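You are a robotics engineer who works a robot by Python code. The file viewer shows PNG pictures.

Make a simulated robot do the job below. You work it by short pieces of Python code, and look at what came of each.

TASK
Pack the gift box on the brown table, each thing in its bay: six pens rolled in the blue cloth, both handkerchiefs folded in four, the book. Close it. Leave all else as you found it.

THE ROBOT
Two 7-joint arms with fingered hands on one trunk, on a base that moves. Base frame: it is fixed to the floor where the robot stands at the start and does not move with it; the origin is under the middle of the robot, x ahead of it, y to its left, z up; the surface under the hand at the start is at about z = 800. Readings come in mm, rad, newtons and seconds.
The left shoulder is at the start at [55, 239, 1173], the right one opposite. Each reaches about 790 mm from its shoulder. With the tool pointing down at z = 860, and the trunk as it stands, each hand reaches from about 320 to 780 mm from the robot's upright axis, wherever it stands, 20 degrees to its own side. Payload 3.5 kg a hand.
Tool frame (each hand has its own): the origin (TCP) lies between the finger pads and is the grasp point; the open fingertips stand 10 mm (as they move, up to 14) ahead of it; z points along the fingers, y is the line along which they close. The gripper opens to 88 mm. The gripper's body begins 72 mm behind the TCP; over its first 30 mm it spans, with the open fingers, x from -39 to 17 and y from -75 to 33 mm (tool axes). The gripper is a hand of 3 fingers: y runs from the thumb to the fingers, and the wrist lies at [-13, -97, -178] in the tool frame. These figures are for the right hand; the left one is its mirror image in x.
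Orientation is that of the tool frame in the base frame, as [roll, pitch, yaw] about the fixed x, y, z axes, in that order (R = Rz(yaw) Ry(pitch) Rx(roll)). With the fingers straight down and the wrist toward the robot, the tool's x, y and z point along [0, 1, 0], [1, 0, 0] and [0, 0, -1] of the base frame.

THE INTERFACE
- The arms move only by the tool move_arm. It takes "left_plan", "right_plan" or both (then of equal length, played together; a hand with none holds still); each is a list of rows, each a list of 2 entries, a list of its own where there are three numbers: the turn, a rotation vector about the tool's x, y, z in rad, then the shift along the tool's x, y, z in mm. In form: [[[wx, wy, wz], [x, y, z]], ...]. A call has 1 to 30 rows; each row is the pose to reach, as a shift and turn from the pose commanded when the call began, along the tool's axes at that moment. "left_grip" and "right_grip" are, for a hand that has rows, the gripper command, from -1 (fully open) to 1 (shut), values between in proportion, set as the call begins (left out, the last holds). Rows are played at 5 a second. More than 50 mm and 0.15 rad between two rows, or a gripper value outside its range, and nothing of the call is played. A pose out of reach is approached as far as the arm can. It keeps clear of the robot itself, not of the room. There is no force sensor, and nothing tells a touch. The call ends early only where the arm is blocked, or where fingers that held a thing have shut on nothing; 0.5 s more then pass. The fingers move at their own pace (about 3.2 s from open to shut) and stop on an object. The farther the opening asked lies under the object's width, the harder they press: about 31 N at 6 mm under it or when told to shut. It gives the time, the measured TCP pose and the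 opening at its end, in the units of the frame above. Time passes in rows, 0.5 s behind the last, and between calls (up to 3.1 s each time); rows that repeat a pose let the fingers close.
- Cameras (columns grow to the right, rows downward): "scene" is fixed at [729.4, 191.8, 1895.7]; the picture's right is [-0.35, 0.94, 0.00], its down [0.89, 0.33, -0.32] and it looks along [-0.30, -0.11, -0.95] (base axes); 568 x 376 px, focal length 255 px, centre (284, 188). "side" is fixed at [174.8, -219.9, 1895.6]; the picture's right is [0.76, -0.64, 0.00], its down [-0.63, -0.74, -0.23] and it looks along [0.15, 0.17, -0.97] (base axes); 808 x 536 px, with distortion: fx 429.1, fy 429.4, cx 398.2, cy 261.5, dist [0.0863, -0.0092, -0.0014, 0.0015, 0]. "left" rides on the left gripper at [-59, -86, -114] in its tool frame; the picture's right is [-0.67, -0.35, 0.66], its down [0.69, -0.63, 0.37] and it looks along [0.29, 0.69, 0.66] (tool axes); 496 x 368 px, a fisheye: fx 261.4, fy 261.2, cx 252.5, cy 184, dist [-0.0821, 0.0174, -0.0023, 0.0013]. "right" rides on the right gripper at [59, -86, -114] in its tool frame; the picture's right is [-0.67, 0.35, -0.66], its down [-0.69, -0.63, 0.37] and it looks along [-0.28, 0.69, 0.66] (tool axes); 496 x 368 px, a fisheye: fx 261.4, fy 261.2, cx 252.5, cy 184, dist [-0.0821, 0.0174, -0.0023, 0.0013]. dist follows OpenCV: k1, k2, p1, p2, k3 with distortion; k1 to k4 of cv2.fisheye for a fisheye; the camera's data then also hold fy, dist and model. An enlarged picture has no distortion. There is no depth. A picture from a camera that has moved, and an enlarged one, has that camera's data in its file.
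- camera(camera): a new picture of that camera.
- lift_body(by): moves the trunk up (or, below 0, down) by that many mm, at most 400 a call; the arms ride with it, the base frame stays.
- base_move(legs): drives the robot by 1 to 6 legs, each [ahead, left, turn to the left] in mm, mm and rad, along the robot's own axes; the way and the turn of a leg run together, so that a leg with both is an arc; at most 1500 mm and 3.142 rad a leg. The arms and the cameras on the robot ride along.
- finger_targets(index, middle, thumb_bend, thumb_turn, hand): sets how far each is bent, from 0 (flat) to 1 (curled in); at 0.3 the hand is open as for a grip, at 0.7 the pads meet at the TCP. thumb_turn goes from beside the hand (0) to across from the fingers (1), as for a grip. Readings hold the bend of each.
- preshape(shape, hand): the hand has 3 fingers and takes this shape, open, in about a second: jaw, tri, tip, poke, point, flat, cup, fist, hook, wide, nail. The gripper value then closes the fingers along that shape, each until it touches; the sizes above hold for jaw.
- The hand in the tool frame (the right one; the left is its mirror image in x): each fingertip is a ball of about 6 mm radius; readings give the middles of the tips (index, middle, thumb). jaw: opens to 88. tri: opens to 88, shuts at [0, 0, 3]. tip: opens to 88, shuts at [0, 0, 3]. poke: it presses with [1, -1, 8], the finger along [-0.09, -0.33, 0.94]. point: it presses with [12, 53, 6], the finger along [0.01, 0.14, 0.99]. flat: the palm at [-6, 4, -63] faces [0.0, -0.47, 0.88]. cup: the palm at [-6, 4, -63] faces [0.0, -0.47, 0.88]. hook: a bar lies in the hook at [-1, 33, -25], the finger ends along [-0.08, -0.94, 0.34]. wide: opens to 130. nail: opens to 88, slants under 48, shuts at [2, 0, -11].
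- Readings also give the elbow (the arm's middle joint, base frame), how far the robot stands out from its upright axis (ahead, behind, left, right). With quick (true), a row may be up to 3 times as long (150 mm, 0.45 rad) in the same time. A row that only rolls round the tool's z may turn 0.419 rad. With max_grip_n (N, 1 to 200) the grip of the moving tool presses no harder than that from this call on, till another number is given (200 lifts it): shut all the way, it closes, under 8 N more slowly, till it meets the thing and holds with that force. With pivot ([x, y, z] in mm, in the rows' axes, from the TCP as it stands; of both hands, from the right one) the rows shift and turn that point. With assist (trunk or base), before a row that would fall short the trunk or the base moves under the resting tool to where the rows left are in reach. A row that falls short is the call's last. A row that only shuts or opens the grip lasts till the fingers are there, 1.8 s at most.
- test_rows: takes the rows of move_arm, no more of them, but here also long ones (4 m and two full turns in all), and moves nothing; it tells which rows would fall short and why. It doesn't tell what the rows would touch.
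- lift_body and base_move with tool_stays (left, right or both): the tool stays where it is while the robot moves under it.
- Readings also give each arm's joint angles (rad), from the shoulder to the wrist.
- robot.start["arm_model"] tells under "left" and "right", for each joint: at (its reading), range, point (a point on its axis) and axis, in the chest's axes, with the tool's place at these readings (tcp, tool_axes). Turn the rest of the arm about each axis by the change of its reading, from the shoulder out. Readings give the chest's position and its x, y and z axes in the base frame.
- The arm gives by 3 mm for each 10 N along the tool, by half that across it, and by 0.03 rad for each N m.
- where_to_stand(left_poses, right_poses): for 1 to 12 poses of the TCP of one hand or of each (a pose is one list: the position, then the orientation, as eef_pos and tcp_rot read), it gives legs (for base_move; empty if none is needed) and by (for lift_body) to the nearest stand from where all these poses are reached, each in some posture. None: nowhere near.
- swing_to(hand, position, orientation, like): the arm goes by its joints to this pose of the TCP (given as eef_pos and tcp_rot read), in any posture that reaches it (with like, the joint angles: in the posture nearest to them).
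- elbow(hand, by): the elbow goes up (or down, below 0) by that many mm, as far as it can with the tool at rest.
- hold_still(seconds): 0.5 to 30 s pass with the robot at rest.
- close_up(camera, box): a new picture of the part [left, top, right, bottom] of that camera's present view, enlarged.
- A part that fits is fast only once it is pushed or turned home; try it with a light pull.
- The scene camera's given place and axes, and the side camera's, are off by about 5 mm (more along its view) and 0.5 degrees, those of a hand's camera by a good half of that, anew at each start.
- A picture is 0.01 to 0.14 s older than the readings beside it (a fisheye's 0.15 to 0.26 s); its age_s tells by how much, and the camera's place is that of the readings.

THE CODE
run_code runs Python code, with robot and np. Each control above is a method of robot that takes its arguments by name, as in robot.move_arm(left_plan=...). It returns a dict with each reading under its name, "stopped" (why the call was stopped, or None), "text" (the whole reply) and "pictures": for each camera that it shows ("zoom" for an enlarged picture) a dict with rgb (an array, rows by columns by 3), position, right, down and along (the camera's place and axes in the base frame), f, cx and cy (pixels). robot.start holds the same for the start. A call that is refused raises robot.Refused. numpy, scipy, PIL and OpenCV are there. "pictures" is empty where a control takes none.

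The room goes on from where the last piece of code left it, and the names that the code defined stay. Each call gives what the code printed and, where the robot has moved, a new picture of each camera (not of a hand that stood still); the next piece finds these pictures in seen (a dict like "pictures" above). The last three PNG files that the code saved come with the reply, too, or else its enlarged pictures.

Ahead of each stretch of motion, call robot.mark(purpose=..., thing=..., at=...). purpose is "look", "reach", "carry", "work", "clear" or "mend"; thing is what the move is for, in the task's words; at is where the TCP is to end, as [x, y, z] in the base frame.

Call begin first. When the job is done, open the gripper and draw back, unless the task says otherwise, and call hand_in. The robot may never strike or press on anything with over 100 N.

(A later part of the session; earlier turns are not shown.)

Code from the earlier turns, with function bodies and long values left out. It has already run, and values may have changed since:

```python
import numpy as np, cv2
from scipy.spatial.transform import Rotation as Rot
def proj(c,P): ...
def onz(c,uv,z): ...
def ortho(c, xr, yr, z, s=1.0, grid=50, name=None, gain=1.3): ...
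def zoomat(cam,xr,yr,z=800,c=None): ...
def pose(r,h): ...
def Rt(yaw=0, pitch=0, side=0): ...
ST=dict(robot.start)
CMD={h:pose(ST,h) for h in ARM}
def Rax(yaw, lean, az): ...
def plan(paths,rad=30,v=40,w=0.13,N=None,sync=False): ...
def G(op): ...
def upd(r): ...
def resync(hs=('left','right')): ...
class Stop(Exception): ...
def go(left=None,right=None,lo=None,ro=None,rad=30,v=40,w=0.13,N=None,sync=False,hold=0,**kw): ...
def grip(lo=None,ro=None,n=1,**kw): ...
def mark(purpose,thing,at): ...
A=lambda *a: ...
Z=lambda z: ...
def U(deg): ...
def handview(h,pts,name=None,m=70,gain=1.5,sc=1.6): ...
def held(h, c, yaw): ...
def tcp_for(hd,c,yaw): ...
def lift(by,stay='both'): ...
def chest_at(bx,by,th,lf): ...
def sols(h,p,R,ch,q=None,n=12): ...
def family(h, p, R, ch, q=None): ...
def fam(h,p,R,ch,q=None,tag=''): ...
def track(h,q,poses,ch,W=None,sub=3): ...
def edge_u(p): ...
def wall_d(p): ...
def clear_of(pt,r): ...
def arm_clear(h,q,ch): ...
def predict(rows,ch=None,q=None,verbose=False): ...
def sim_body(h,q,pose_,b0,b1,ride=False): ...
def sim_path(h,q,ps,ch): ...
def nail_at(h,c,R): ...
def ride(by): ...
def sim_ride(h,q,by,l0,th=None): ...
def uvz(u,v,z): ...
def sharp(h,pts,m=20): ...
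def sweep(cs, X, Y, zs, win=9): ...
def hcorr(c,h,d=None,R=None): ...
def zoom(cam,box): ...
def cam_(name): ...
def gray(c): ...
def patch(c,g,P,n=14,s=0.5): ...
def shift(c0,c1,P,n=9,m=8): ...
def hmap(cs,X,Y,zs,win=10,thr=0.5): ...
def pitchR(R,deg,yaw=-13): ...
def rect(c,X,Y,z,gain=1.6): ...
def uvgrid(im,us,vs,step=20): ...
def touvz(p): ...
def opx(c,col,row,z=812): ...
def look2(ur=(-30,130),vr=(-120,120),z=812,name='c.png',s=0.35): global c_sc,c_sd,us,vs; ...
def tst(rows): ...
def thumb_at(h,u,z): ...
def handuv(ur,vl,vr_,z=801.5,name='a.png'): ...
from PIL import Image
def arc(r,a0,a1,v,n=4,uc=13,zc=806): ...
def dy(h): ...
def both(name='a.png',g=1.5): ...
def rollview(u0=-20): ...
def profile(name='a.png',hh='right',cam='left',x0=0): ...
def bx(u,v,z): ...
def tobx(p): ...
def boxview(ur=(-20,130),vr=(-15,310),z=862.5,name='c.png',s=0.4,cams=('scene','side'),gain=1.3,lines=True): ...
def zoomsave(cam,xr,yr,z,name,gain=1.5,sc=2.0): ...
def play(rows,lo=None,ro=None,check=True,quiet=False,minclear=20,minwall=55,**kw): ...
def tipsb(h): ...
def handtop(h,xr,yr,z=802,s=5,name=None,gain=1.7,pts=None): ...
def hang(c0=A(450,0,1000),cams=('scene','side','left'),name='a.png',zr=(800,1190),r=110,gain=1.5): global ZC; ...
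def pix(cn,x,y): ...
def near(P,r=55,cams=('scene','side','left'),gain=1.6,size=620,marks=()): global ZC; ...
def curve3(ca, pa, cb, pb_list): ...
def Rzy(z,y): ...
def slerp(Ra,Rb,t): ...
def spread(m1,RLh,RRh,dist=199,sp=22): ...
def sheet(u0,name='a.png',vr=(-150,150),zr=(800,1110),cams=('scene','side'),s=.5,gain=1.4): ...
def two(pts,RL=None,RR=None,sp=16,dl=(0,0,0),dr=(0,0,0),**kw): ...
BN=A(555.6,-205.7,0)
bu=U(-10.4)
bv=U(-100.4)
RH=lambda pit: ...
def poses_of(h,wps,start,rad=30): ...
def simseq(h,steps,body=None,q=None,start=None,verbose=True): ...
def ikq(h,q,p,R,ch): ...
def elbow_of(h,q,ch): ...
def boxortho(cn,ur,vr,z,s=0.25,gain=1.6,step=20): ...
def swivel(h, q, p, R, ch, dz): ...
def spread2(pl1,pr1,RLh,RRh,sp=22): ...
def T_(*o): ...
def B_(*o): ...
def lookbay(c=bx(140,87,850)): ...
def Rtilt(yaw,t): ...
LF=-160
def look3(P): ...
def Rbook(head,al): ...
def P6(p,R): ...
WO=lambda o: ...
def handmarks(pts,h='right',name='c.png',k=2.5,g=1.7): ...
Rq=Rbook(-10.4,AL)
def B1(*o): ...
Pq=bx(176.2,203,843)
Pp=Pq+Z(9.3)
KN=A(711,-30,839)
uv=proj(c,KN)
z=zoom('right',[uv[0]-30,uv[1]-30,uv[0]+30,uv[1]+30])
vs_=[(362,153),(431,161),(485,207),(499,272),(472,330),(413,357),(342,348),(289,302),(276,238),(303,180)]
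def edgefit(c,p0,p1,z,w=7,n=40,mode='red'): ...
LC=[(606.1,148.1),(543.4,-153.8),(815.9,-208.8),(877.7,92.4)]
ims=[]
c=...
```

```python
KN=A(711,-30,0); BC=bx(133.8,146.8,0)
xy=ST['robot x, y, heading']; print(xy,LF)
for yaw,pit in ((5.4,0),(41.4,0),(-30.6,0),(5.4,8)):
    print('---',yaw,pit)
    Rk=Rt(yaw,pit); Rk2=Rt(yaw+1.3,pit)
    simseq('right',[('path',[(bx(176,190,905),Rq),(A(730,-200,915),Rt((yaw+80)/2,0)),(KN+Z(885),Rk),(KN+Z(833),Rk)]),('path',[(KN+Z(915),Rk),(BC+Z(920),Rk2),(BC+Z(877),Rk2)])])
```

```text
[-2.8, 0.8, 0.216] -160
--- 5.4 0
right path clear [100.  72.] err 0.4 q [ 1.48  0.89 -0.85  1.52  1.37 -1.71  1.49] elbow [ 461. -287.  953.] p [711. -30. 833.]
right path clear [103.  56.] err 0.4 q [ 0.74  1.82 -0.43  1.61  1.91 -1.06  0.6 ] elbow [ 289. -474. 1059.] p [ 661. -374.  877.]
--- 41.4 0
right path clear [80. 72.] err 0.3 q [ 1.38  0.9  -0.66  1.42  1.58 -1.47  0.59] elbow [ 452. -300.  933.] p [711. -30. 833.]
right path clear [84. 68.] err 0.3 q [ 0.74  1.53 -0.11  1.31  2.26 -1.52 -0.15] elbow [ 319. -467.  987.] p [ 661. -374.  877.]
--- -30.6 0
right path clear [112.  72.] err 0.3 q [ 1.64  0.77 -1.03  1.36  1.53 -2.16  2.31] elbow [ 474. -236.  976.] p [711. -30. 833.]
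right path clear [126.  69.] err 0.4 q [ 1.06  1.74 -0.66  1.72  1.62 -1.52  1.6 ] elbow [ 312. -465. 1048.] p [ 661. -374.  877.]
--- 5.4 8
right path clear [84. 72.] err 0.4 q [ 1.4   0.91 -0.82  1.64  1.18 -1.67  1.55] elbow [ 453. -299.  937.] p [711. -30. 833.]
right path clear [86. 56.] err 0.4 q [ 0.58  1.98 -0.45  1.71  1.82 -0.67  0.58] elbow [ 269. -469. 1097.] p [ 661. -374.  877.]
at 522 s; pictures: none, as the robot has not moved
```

```python
for yaw,pit,dl in ((5.4,0,80),(5.4,-8,80),(41.4,0,80),(41.4,-8,80),(-30.6,0,80),(41.4,0,110),(5.4,-6,110)):
    print('---',yaw,pit,dl)
    Rk=Rt(yaw,pit); Rk2=Rt(yaw+1.3,pit)
    q,cur,body=simseq('right',[('path',[(bx(176,190,905),Rq),(A(730,-200,915),Rt((yaw+80)/2,0)),(KN+Z(885),Rk),(KN+Z(833),Rk)])],verbose=False)
    simseq('right',[('ride',(0,0,0,dl)),('path',[(BC+Z(915),Rk2),(BC+Z(877),Rk2)])],body=body,q=q,start=cur)
```

```text
--- 5.4 0 80
right ride clear [106. 272.] err 0.1 q [ 1.42  0.79 -0.89  1.33  1.31 -1.59  1.37] elbow [ 435. -271. 1046.] p [711. -30. 913.]
right path clear [193.  56.] err 0.3 q [ 0.75  1.55 -0.6   1.5   1.65 -0.99  0.6 ] elbow [ 290. -473. 1084.] p [ 661. -374.  877.]
--- 5.4 -8 80
right ride clear [120. 290.] err 0.1 q [ 1.49  0.75 -0.92  1.16  1.48 -1.66  1.29] elbow [ 441. -251. 1060.] p [711. -30. 913.]
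right path clear [205.  74.] err 0.3 q [ 0.86  1.47 -0.62  1.38  1.77 -1.24  0.58] elbow [ 311. -459. 1073.] p [ 661. -374.  877.]
--- 41.4 0 80
right ride clear [ 87. 258.] err 0.1 q [ 1.33  0.79 -0.7   1.21  1.56 -1.4   0.46] elbow [ 429. -281. 1028.] p [711. -30. 913.]
right path clear [173.  79.] err 0.3 q [ 0.72  1.32 -0.27  1.18  2.1  -1.38 -0.3 ] elbow [ 312. -453. 1030.] p [ 661. -374.  877.]
--- 41.4 -8 80
right ride clear [104. 283.] err 0.1 q [ 1.44  0.73 -0.76  1.05  1.65 -1.54  0.46] elbow [ 439. -253. 1047.] p [711. -30. 913.]
right path clear [188.  96.] err 0.3 q [ 0.86  1.31 -0.4   1.12  2.07 -1.51 -0.2 ] elbow [ 331. -440. 1041.] p [ 661. -374.  877.]
--- -30.6 0 80
right ride clear [129. 313.] err 0.1 q [ 1.57  0.66 -1.06  1.15  1.42 -1.99  2.15] elbow [ 445. -217. 1069.] p [711. -30. 913.]
right path clear [202.  74.] err 0.3 q [ 0.99  1.53 -0.86  1.6   1.38 -1.36  1.61] elbow [ 312. -459. 1094.] p [ 661. -374.  877.]
--- 41.4 0 110
right ride clear [ 89. 258.] err 0.1 q [ 1.32  0.74 -0.71  1.13  1.55 -1.37  0.4 ] elbow [ 420. -272. 1064.] p [711. -30. 943.]
right path clear [193.  89.] err 0.3 q [ 0.73  1.23 -0.32  1.08  2.04 -1.35 -0.38] elbow [ 311. -442. 1046.] p [ 661. -374.  877.]
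--- 5.4 -6 110
right ride clear [119. 285.] err 0.1 q [ 1.45  0.71 -0.92  1.12  1.42 -1.6   1.26] elbow [ 429. -247. 1092.] p [711. -30. 943.]
right path clear [211.  75.] err 0.3 q [ 0.81  1.39 -0.65  1.33  1.67 -1.13  0.55] elbow [ 305. -456. 1088.] p [ 661. -374.  877.]
at 522 s; pictures: none, as the robot has not moved
```

```python
print(tobx(CMD['right'][0]), ST['right_shape'])
Rk=Rt(41.4,0)
path=[(bx(176,190,905),Rq,18),(A(730,-200,915),Rt(60,0)),(KN+Z(900),Rk),(KN+Z(868),Rk,16)]
rows=plan({'right':path},35,40,0.13); predict(rows,verbose=True); print(len(rows['right']))
mark('reach','lid of the gift box',KN+Z(833))
play(rows,ro=WO(62))
print(ST['right_fingertips'],ST['right_opening'],ST['right_bend'])
near(KN+Z(845),r=60,cams=('scene','side'),size=520,marks=list(tipsb('right')))
kv=[KN+A(20*np.cos(np.radians(23.4+36*k)),20*np.sin(np.radians(23.4+36*k)),838) for k in range(10)]
handmarks(kv);
```

```text
[176.2 203.  852.3] fingers
right table/wall clearance [99. 73.] end elbow [ 462. -303.  952.] q [ 1.46  0.94 -0.67  1.45  1.65 -1.54  0.65] max err 0.4
16
right p [711.2 -29.8 868.4] err [0.2 0.2 0.4] rot 0.003 open 61.6 elbow [462.0, -305.0, 952.0] q [1.46, 0.95, -0.67, 1.46, 1.65, -1.54, 0.66] 
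    tips [[735.2, -1.6, 864.0], [746.3, -12.5, 865.7], [684.0, -54.3, 866.4]]
t 526.7 stopped None chest [72.4, 16.2, 1001.8]
[[5.3, 36.7, 4.5], [-10.2, 37.8, 2.7], [-0.4, -36.6, 1.9]] 61.6 [0.42, 0.42, 0.43, 0.99]
at 527 s; pictures: scene, right, side, a.png, b.png, c.png
```

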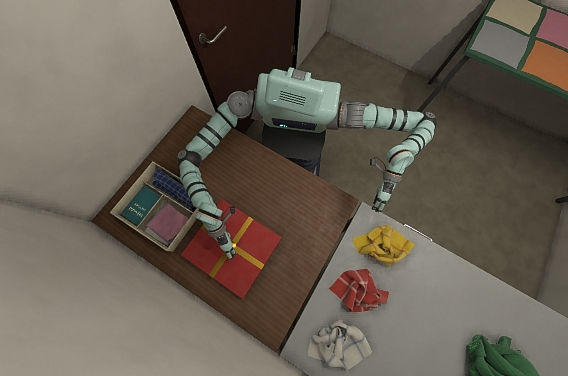

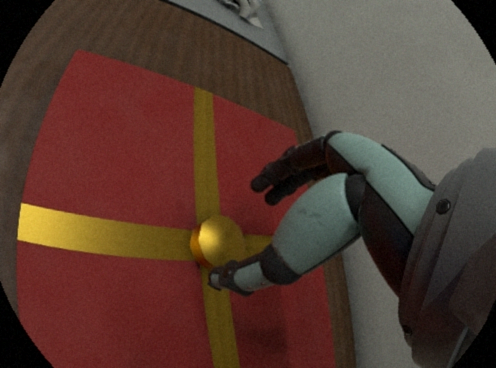

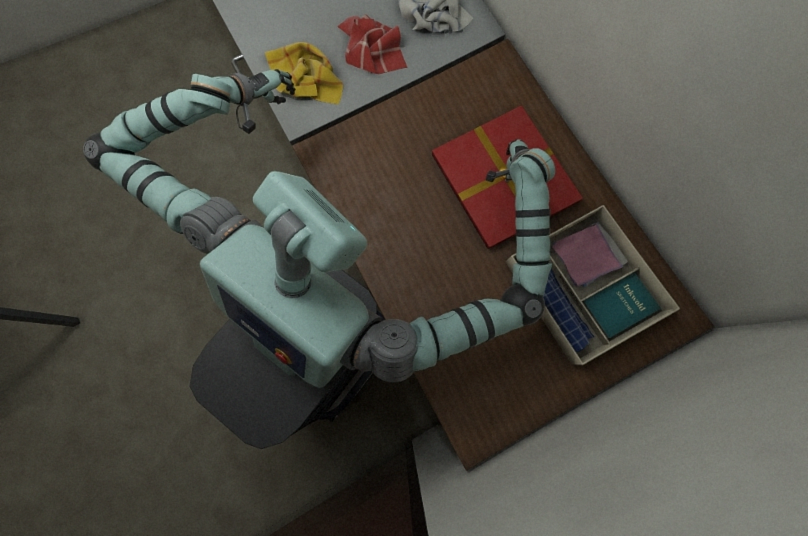

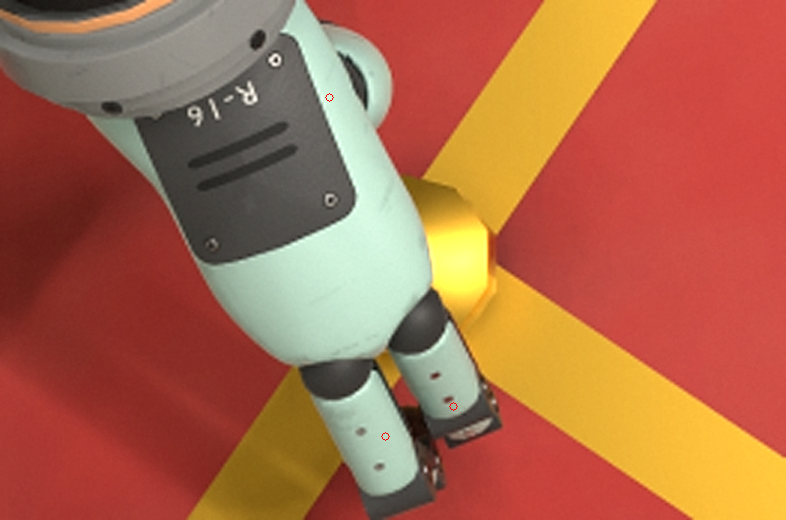

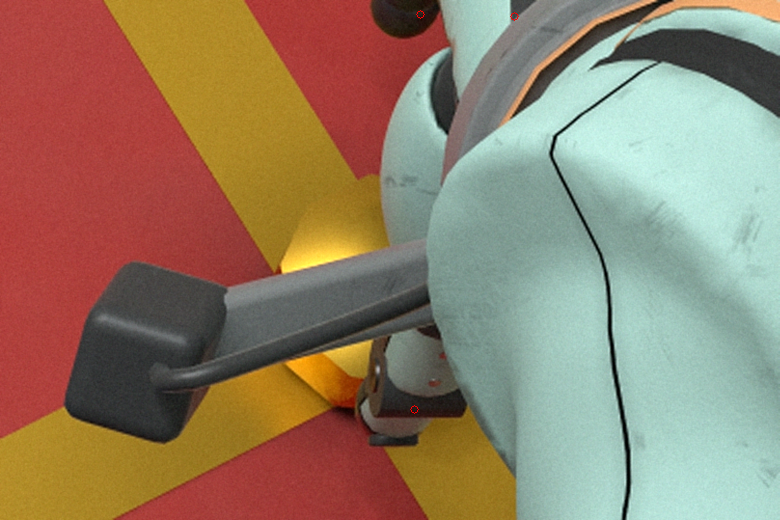

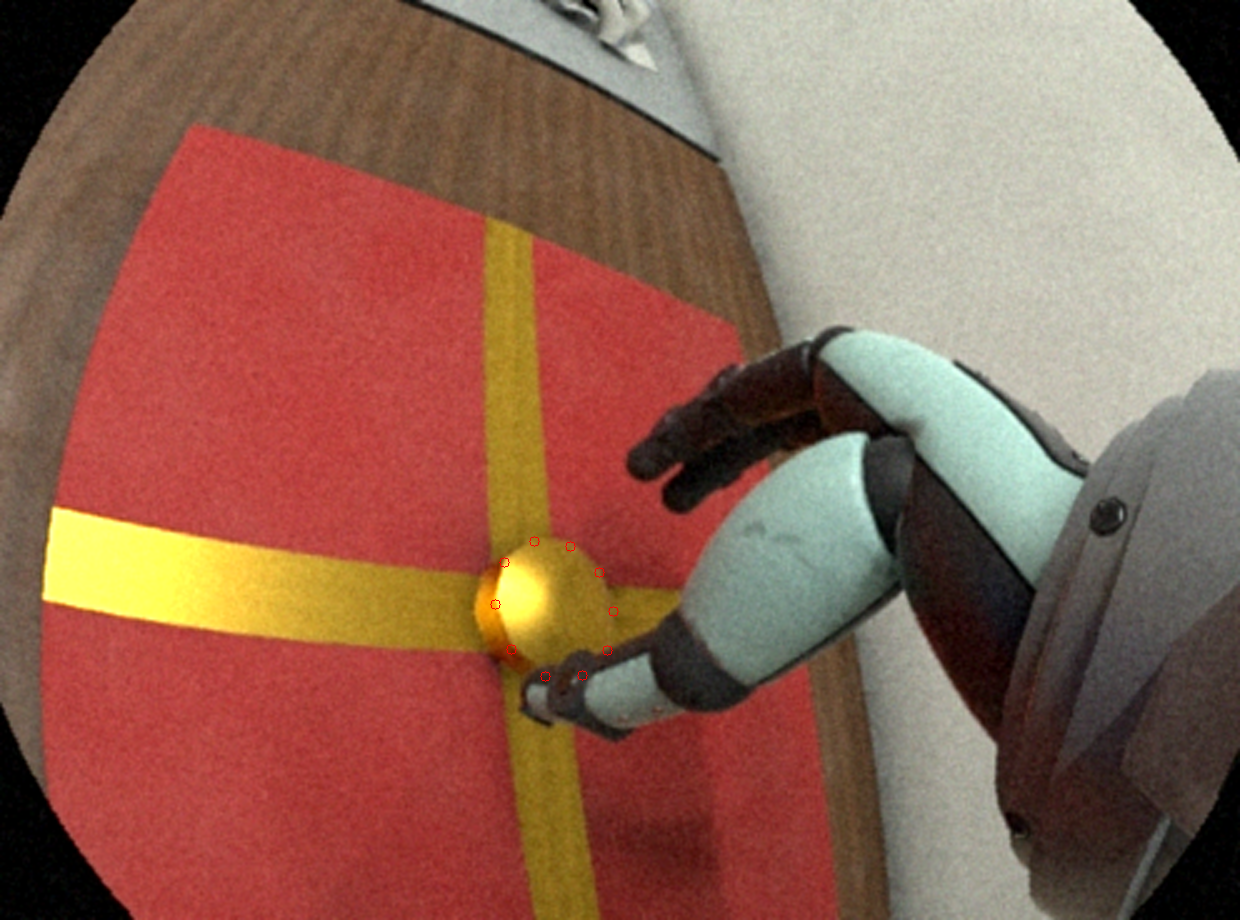

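```python
boxview((-15,285),(-15,310),820,name='a.png',s=0.42,lines=False)
ims=[]
for cn in ('scene','side'):
    row=[]
    for (u,v) in ((0,-1),(0,295),(267,295),(267,-1)):
        P=bx(u,v,862.5); c=zoomat(cn,(P[0]-40,P[0]+40),(P[1]-40,P[1]+40),862.5)
        us=np.arange(u+20,u-20,-1/9.)[:360]; vs=np.arange(v-20,v+20,1/9.)[:360]; UU,VV=np.meshgrid(us,vs,indexing='ij')
        im=rect(c,BN[0]+UU*bu[0]+VV*bv[0],BN[1]+UU*bu[1]+VV*bv[1],862.5,1.4).copy()
        cv2.drawMarker(im,(180,180),(255,0,0),cv2.MARKER_CROSS,200,1); row.append(im)
    ims.append(np.hstack(row))
Image.fromarray(np.vstack(ims)).save('b.png')
```

```text
at 527 s; pictures: a.png, b.png
```

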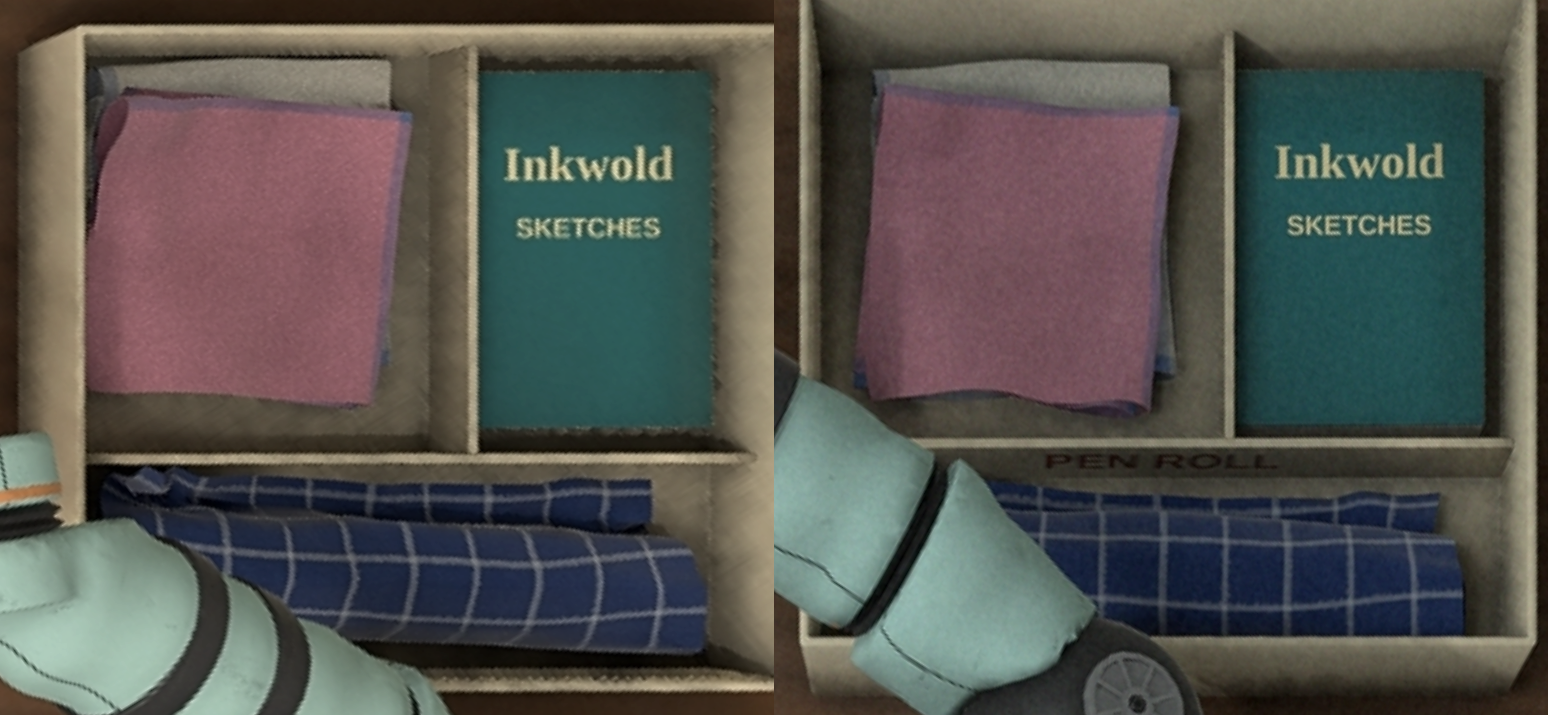

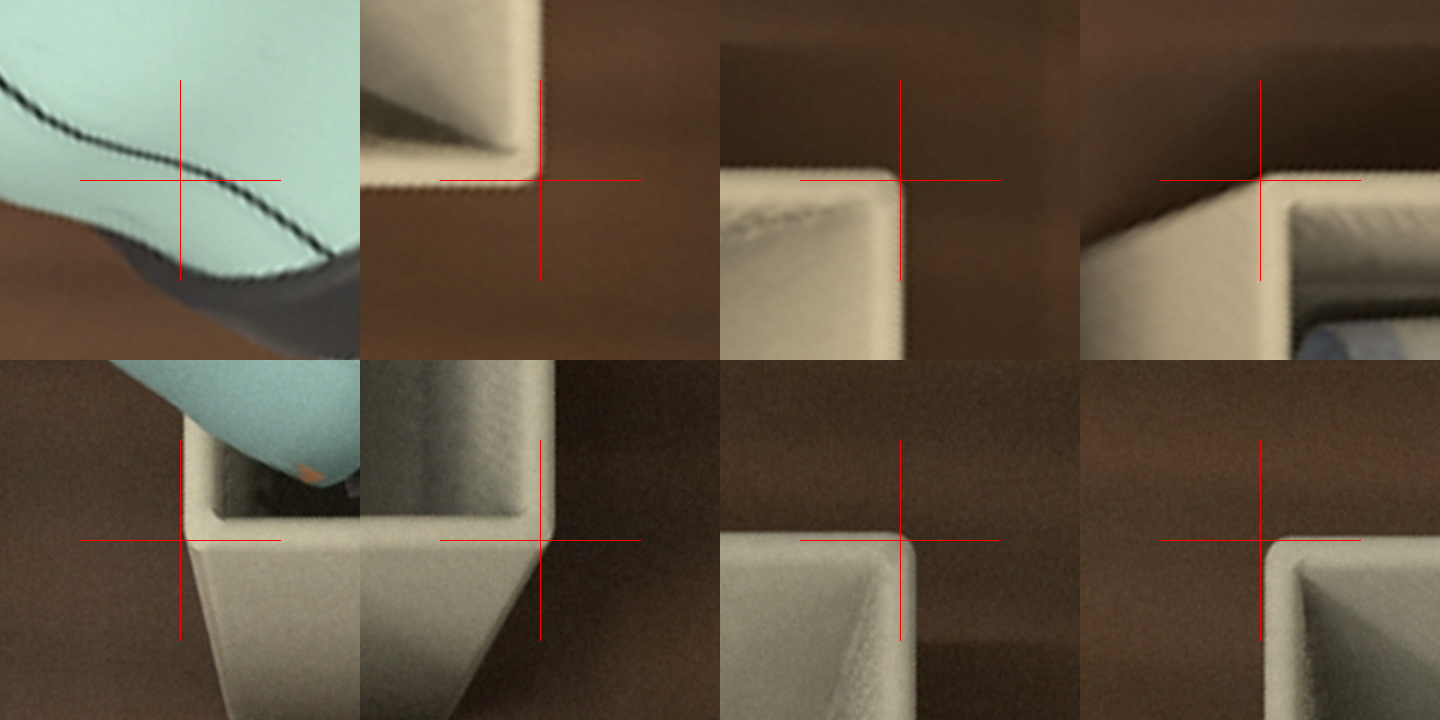

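```python
Pk=A(712.2,-30.6,834.2)
mark('reach','lid of the gift box',Pk)
go(right=[(Pk+Z(12),Rk,14),(Pk,Rk,8)],rad=6,quiet=True)
play({'right':[(Pk,Rk)]*6},ro=WO(25),check=False,max_grip_n=25)
print(ST['right_fingertips'],ST['right_opening'],ST['right_bend'])
z=zoom('right',[150,140,330,320]); Image.fromarray(np.clip(z['rgb']*1.6,0,255).astype(np.uint8)).resize((700,700),Image.LANCZOS).save('c.png')
```

```text
right p [711.7 -31.2 834.1] err [-0.5 -0.6 -0.1] rot 0.003 open 28.5 elbow [457.0, -309.0, 934.0] q [1.39, 0.93, -0.67, 1.47, 1.58, -1.47, 0.62] 
    tips [[724.7, -12.5, 831.7], [733.6, -23.7, 830.7], [693.2, -47.5, 831.7]]
t 530.1 stopped None chest [72.5, 16.2, 1001.8]
[[5.4, 22.1, 2.4], [-8.9, 21.4, 3.4], [0.0, -24.6, 2.4]] 28.5 [0.56, 0.56, 0.55, 1.0]
at 530 s; pictures: scene, right, side, c.png
```

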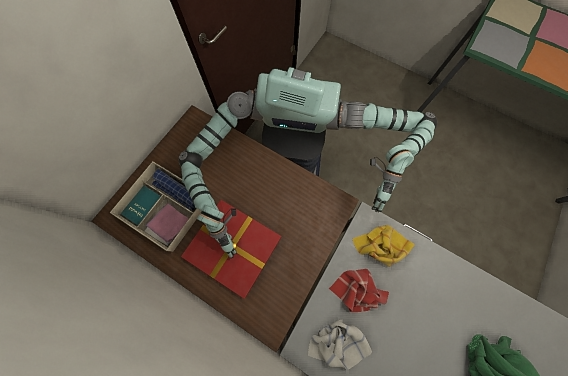

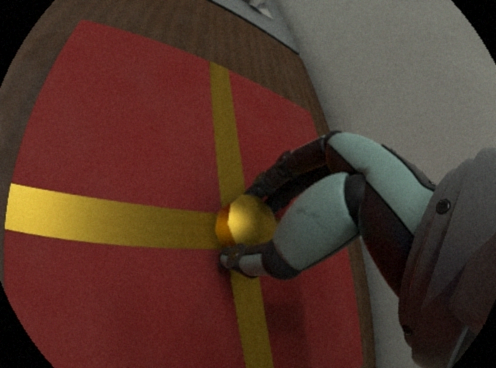

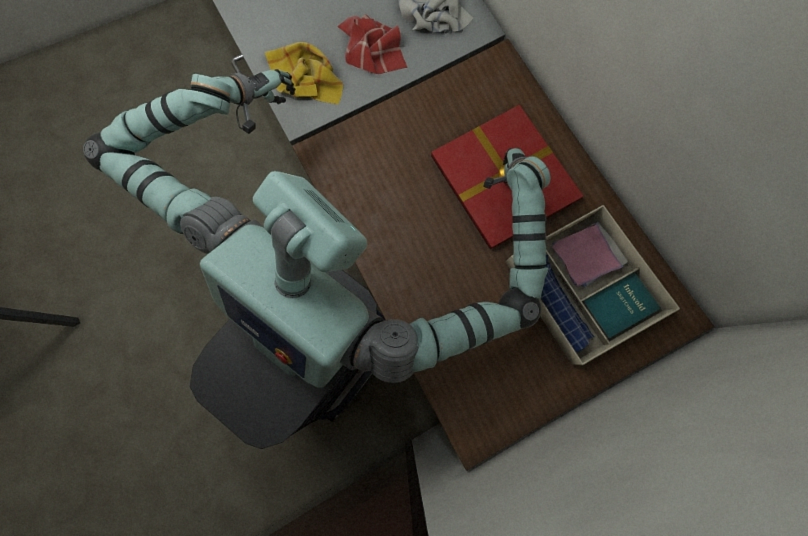

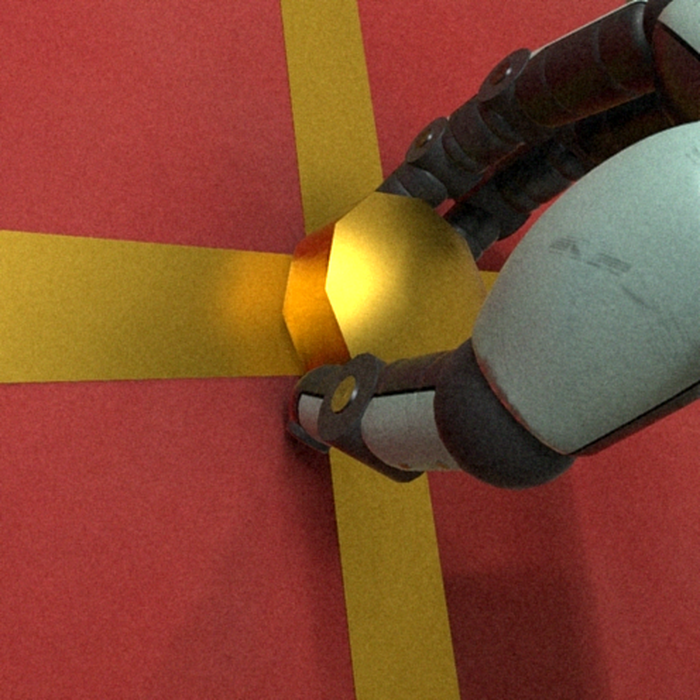

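```python
mark('carry','lid of the gift box',bx(133.6,147.6,878))
r=ride(100); LF=-60
print(ST['right_fingertips'],ST['right_opening'])
def lidcorners(c0,head,z,name='a.png',half=(139.5,153.3),r=20,s=9,gain=1.5):
    hu=A(np.cos(np.radians(head)),np.sin(np.radians(head)),0); hv=A(hu[1],-hu[0],0); ims=[]
    for cn in ('scene','side'):
        row=[]
        for (a,b) in ((-1,-1),(-1,1),(1,1),(1,-1)):
            P=A(c0[0],c0[1],z)+a*half[0]*hu+b*half[1]*hv; c=zoomat(cn,(P[0]-2*r,P[0]+2*r),(P[1]-2*r,P[1]+2*r),z)
            d=(np.arange(360)-180)/s; UU,VV=np.meshgrid(-d,d,indexing='ij')
            im=rect(c,P[0]+UU*hu[0]+VV*hv[0],P[1]+UU*hu[1]+VV*hv[1],z,gain).copy()
            ov=im.copy(); cv2.drawMarker(ov,(180,180),(0,255,255),cv2.MARKER_CROSS,300,1); row.append(cv2.addWeighted(im,.4,ov,.6,0))
        ims.append(np.hstack(row))
    Image.fromarray(np.vstack(ims)).save(name)
P=pose(ST,'right')[0]
lidcorners(A(711,-30,0)+P-A(711.7,-31.2,834.1),-11.7,822.5+P[2]-834.1)
```

```text
left p [ 379.5  448.3 1038.1] err [0. 0. 0.] rot 0.0 open 15.6 elbow [-41.0, 546.0, 1122.0] q [-0.17, 1.58, 0.57, 2.26, 1.47, -1.03, 0.94] 
    tips [[393.4, 444.8, 1040.1], [391.7, 458.1, 1039.8], [366.9, 447.9, 1031.8]]
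right p [712.9 -30.5 931.4] err [0. 0. 0.] rot 0.0 open 28.9 elbow [422.0, -274.0, 1051.0] q [1.31, 0.74, -0.68, 1.15, 1.54, -1.39, 0.41] 
    tips [[724.3, -12.0, 928.3], [734.5, -23.6, 928.5], [694.4, -45.5, 929.2]]
t 531.9 stopped None chest [27.0, 6.3, 1115.8]
[-191.0, 263.0]
[[6.3, 20.8, 3.0], [-9.1, 20.8, 2.8], [1.0, -23.8, 2.3]] 28.9
at 532 s; pictures: scene, right, left, side, a.png
```

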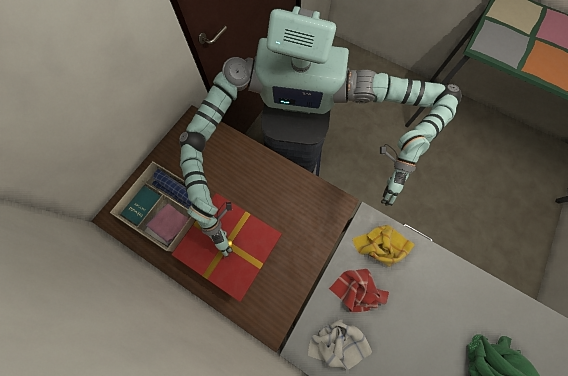

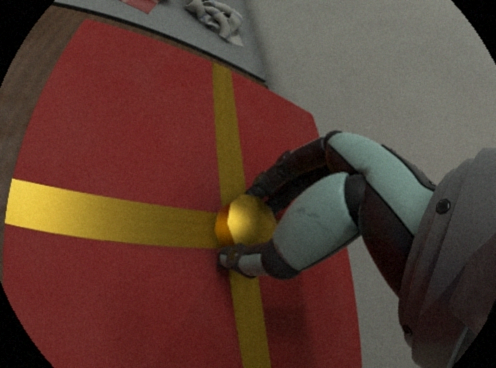

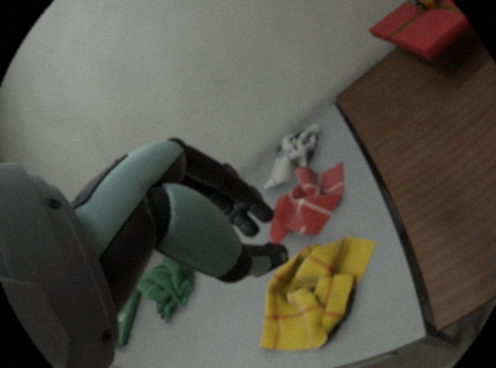

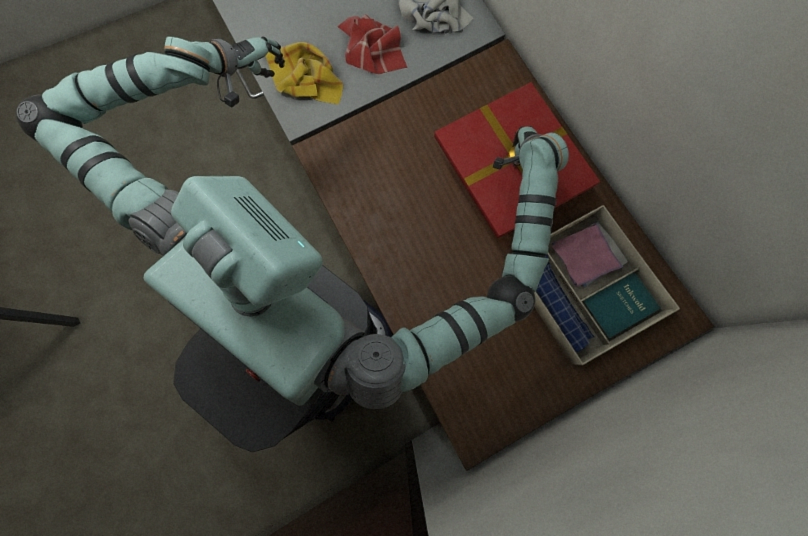

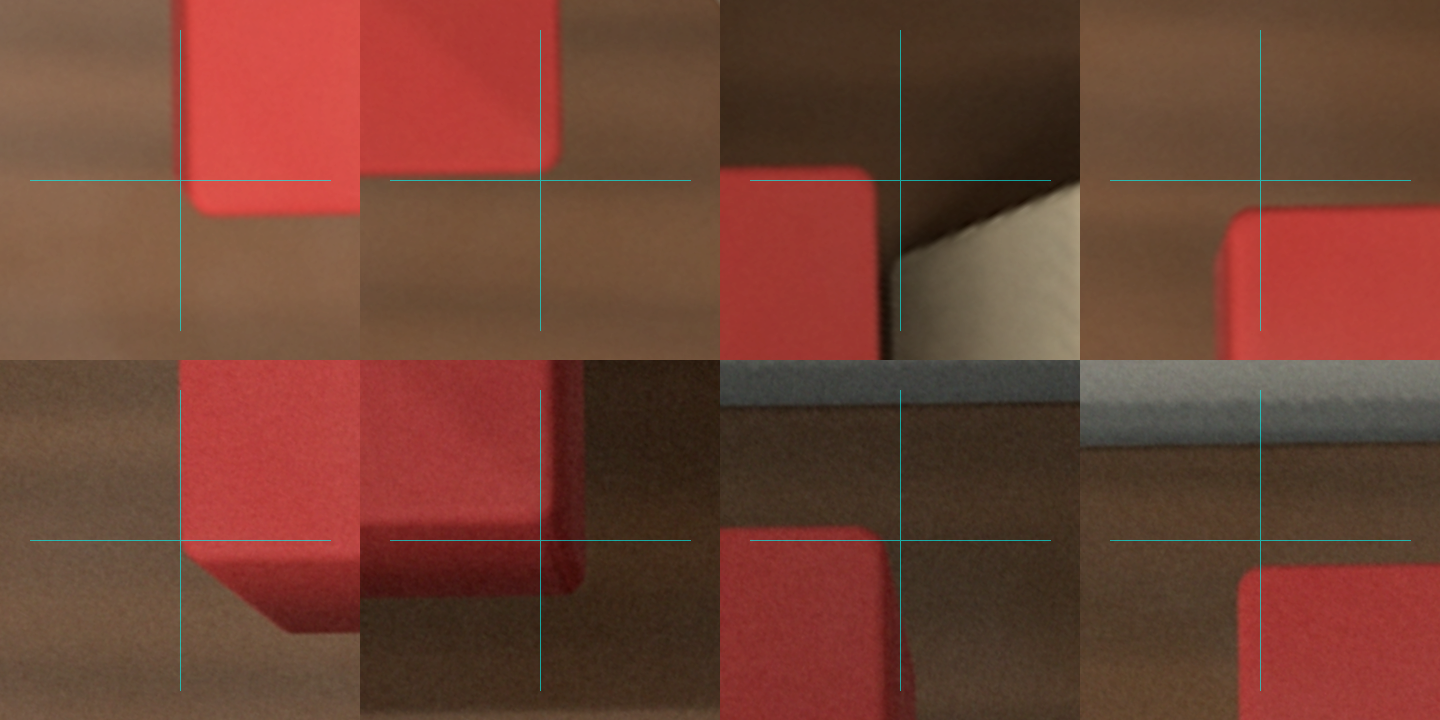

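```python
Rl=Rax([0,0,1],0.45)@CMD['right'][1] if False else Rot.from_euler('z',0.45,degrees=True).as_matrix()@CMD['right'][1]
Pl=bx(133.6,147.6,904)+A(1.2,-3.5,0)
path=[(Pl+A(12,50,22),Rl),(Pl,Rl,16)]
rows=plan({'right':path},30,34,0.13); predict(rows,verbose=True)
play(rows,ro=0,max_grip_n=22)
print(ST['right_fingertips'],ST['right_opening'])
P=pose(ST,'right')[0]
lidcorners(bx(133.6,147.6,0),-10.37,822.5+P[2]-834.1)
```

```text
right table/wall clearance [193.  85.] end elbow [ 313. -448. 1052.] q [ 0.74  1.28 -0.28  1.13  2.07 -1.42 -0.29] max err 0.4
right p [ 661.4 -379.6  905.7] err [-0.2 -1.1  1.7] rot 0.007 open 28.9 elbow [310.0, -450.0, 1052.0] q [0.73, 1.28, -0.27, 1.14, 2.06, -1.41, -0.29] 
    tips [[672.7, -361.0, 902.7], [683.1, -372.2, 901.1], [643.0, -394.7, 903.4]]
t 535.2 stopped None chest [25.8, 5.4, 1115.9]
[[6.3, 20.8, 3.0], [-8.9, 21.1, 4.6], [1.0, -23.8, 2.3]] 28.9
at 535 s; pictures: scene, right, side, a.png
```

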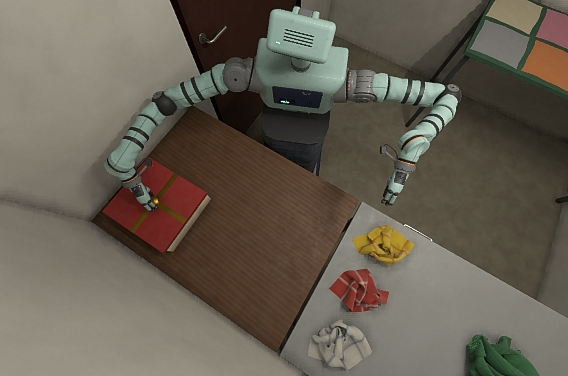

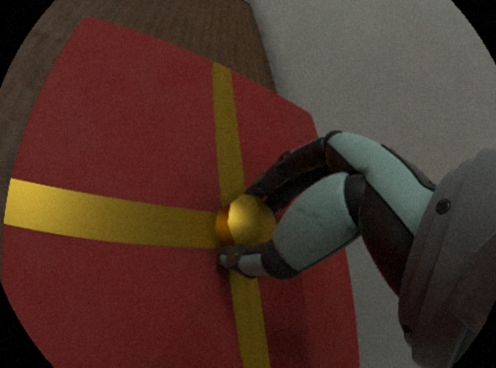

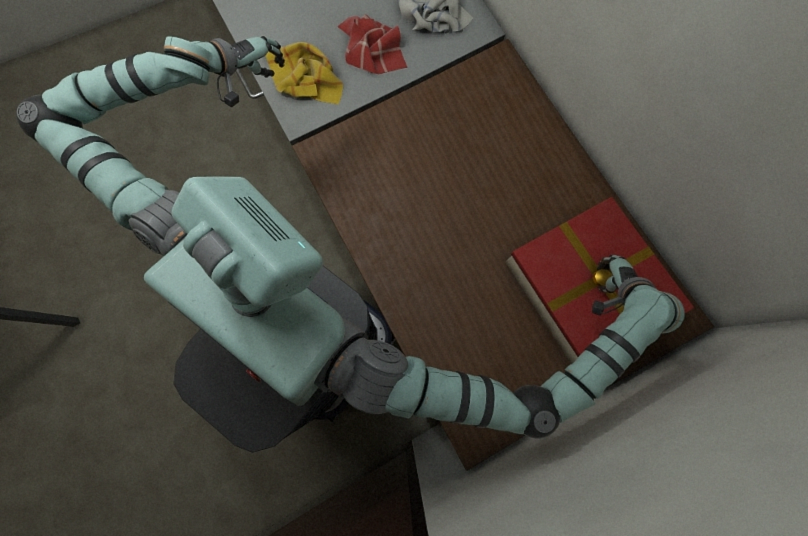

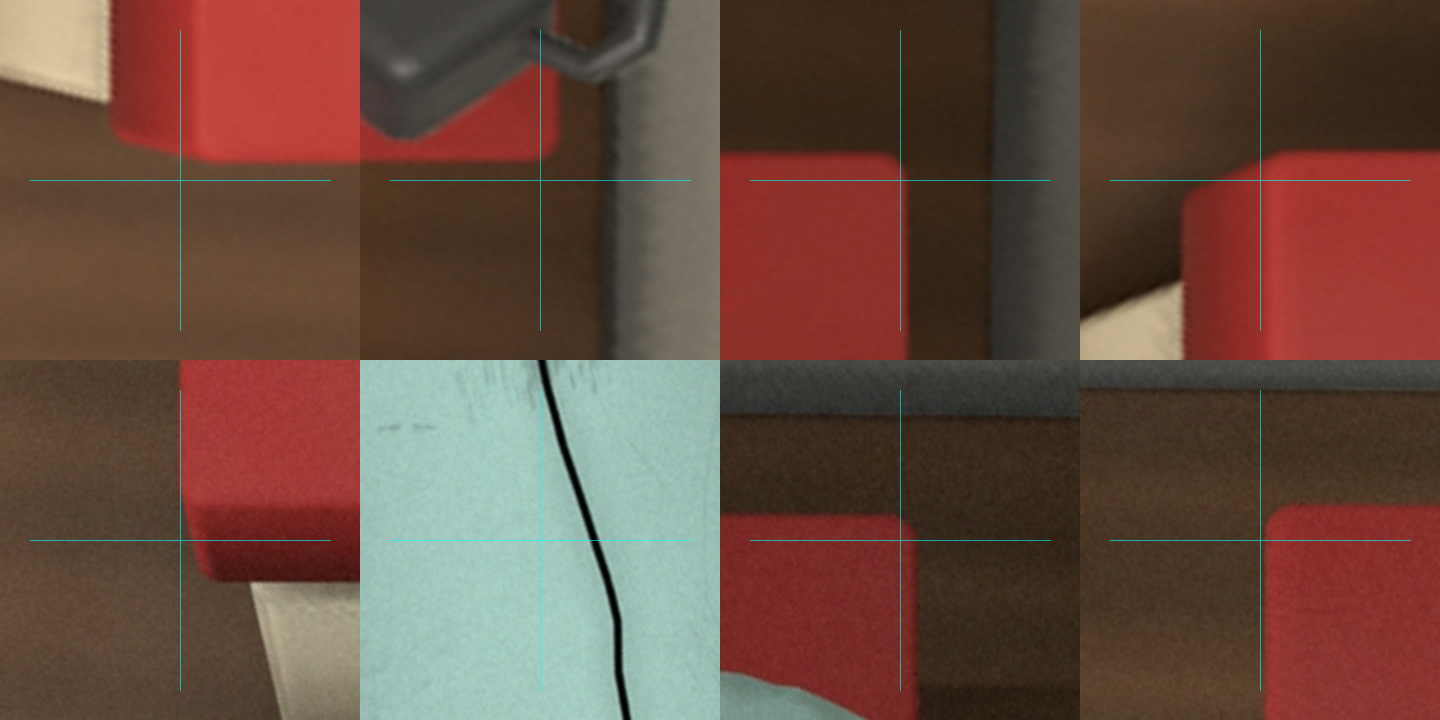

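```python
Pl2=Pl-2.35*A(bu[0],bu[1],0)-0.55*A(bv[0],bv[1],0)-Z(9)
play({'right':[(Pl2+Z(4),Rl),(Pl2,Rl)]},check=False)
P=pose(ST,'right')[0]
lidcorners(bx(133.6,147.6,0),-10.37,822.5+P[2]-834.1+2.2)
```

```text
right p [ 659.1 -377.9  896.4] err [-0.2 -0.4  1.4] rot 0.007 open 28.9 elbow [308.0, -451.0, 1047.0] q [0.71, 1.27, -0.26, 1.15, 2.05, -1.39, -0.3] 
    tips [[670.4, -359.3, 893.4], [680.8, -370.5, 891.8], [640.7, -393.0, 894.1]]
t 536.2 stopped None chest [25.9, 5.4, 1115.9]
at 536 s; pictures: scene, right, side, a.png
```

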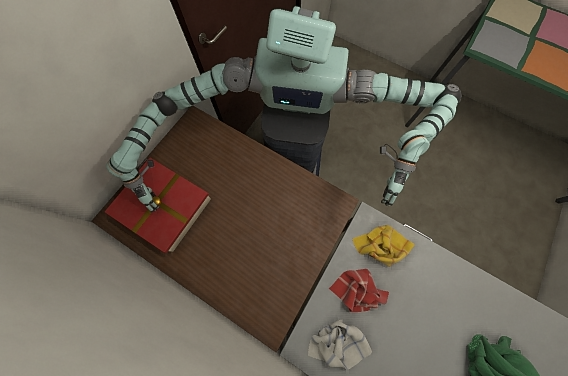

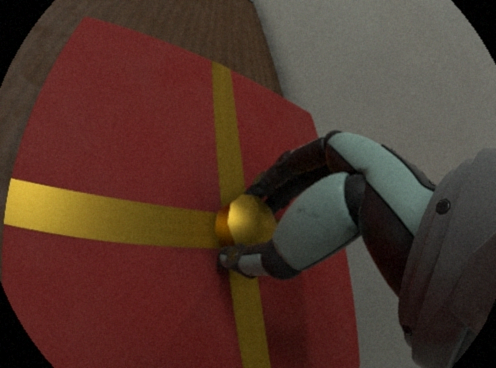

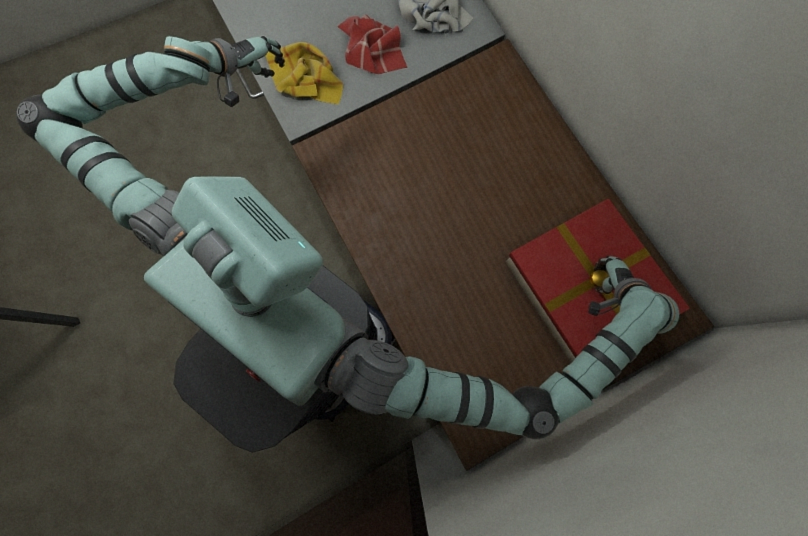

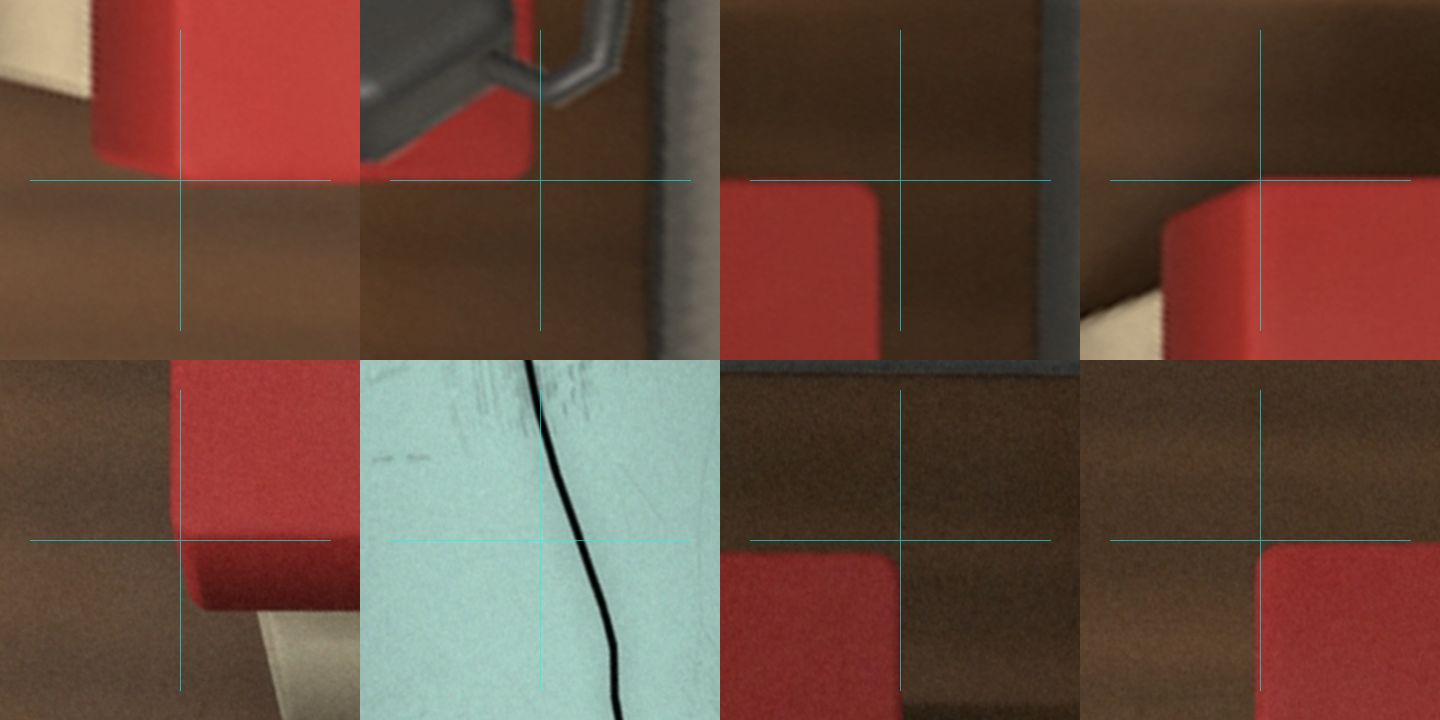

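```python
Pl3=Pl2+0.7*A(bv[0],bv[1],0)
play({'right':[(Pl3-Z(1),Rl),(Pl3-Z(5),Rl),(Pl3-Z(10),Rl)]},check=False)
P=pose(ST,'right')[0]; print(ST['right_fingertips'])
lidcorners(bx(133.6,147.6,0),-10.37,822.5+P[2]-834.1+1.5)
```

```text
right p [ 658.3 -377.9  887. ] err [-0.9  0.3  2. ] rot 0.007 open 28.9 elbow [306.0, -451.0, 1043.0] q [0.7, 1.26, -0.26, 1.15, 2.04, -1.37, -0.31] 
    tips [[669.6, -359.3, 884.0], [680.0, -370.5, 882.4], [639.9, -393.0, 884.7]]
t 537.8 stopped None chest [25.9, 5.4, 1115.9]
[[6.3, 20.8, 3.0], [-8.9, 21.1, 4.6], [1.0, -23.8, 2.3]]
at 538 s; pictures: scene, right, side, a.png
```

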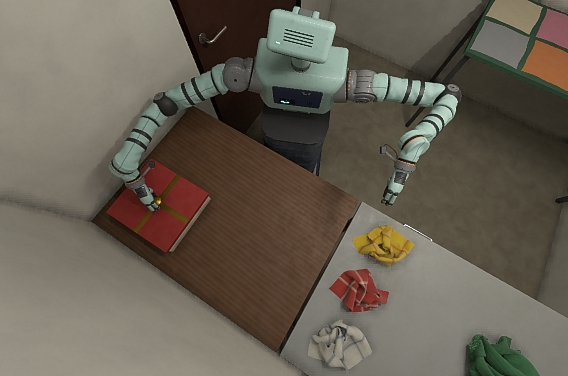

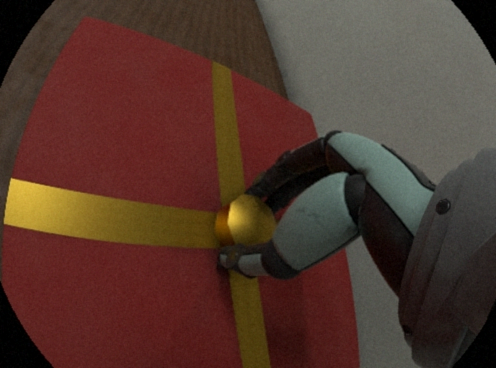

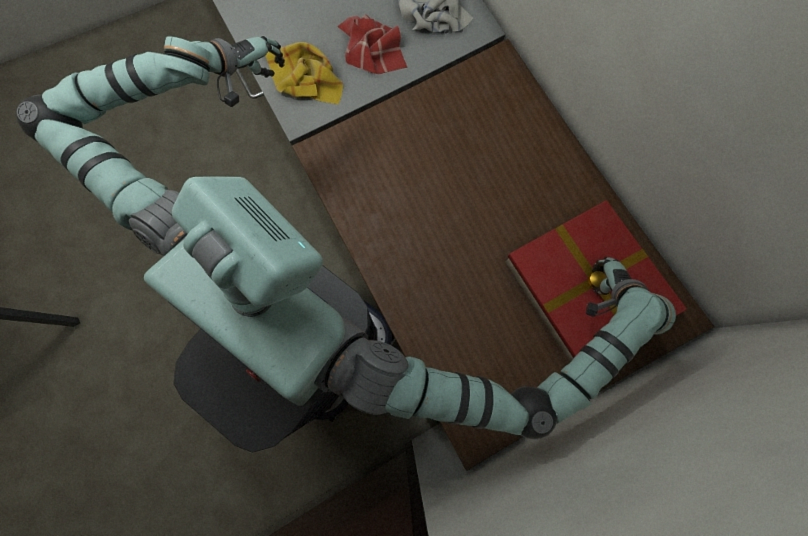

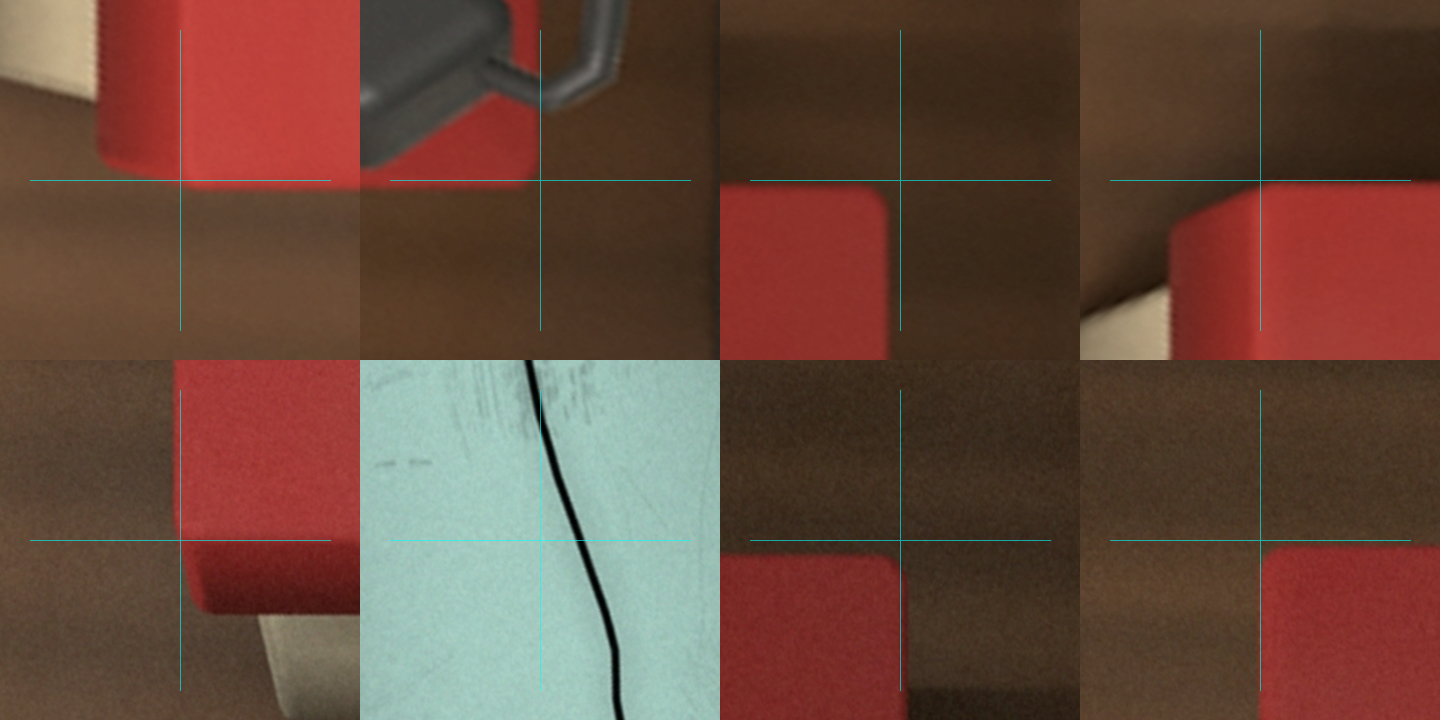

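```python
Pl4=Pl3+A(0.5,0,-22.5)
play({'right':[(Pl3+A(0.3,0,-15),Rl),(Pl3+A(0.5,0,-19.5),Rl),(Pl4,Rl)]},check=False)
P=pose(ST,'right')[0]; print(ST['right_fingertips'])
lidcorners(bx(133.6,147.6,0),-10.37,866)
```

```text
right p [ 658.7 -377.6  875.8] err [-1.   0.6  3.3] rot 0.008 open 28.9 elbow [307.0, -449.0, 1037.0] q [0.69, 1.24, -0.26, 1.14, 2.03, -1.35, -0.33] 
    tips [[670.0, -359.0, 872.8], [680.4, -370.2, 871.2], [640.3, -392.7, 873.5]]
t 538.5 stopped None chest [25.6, 5.5, 1115.9]
[[6.3, 20.8, 3.0], [-8.9, 21.1, 4.6], [1.0, -23.8, 2.3]]
at 539 s; pictures: scene, right, side, a.png
```

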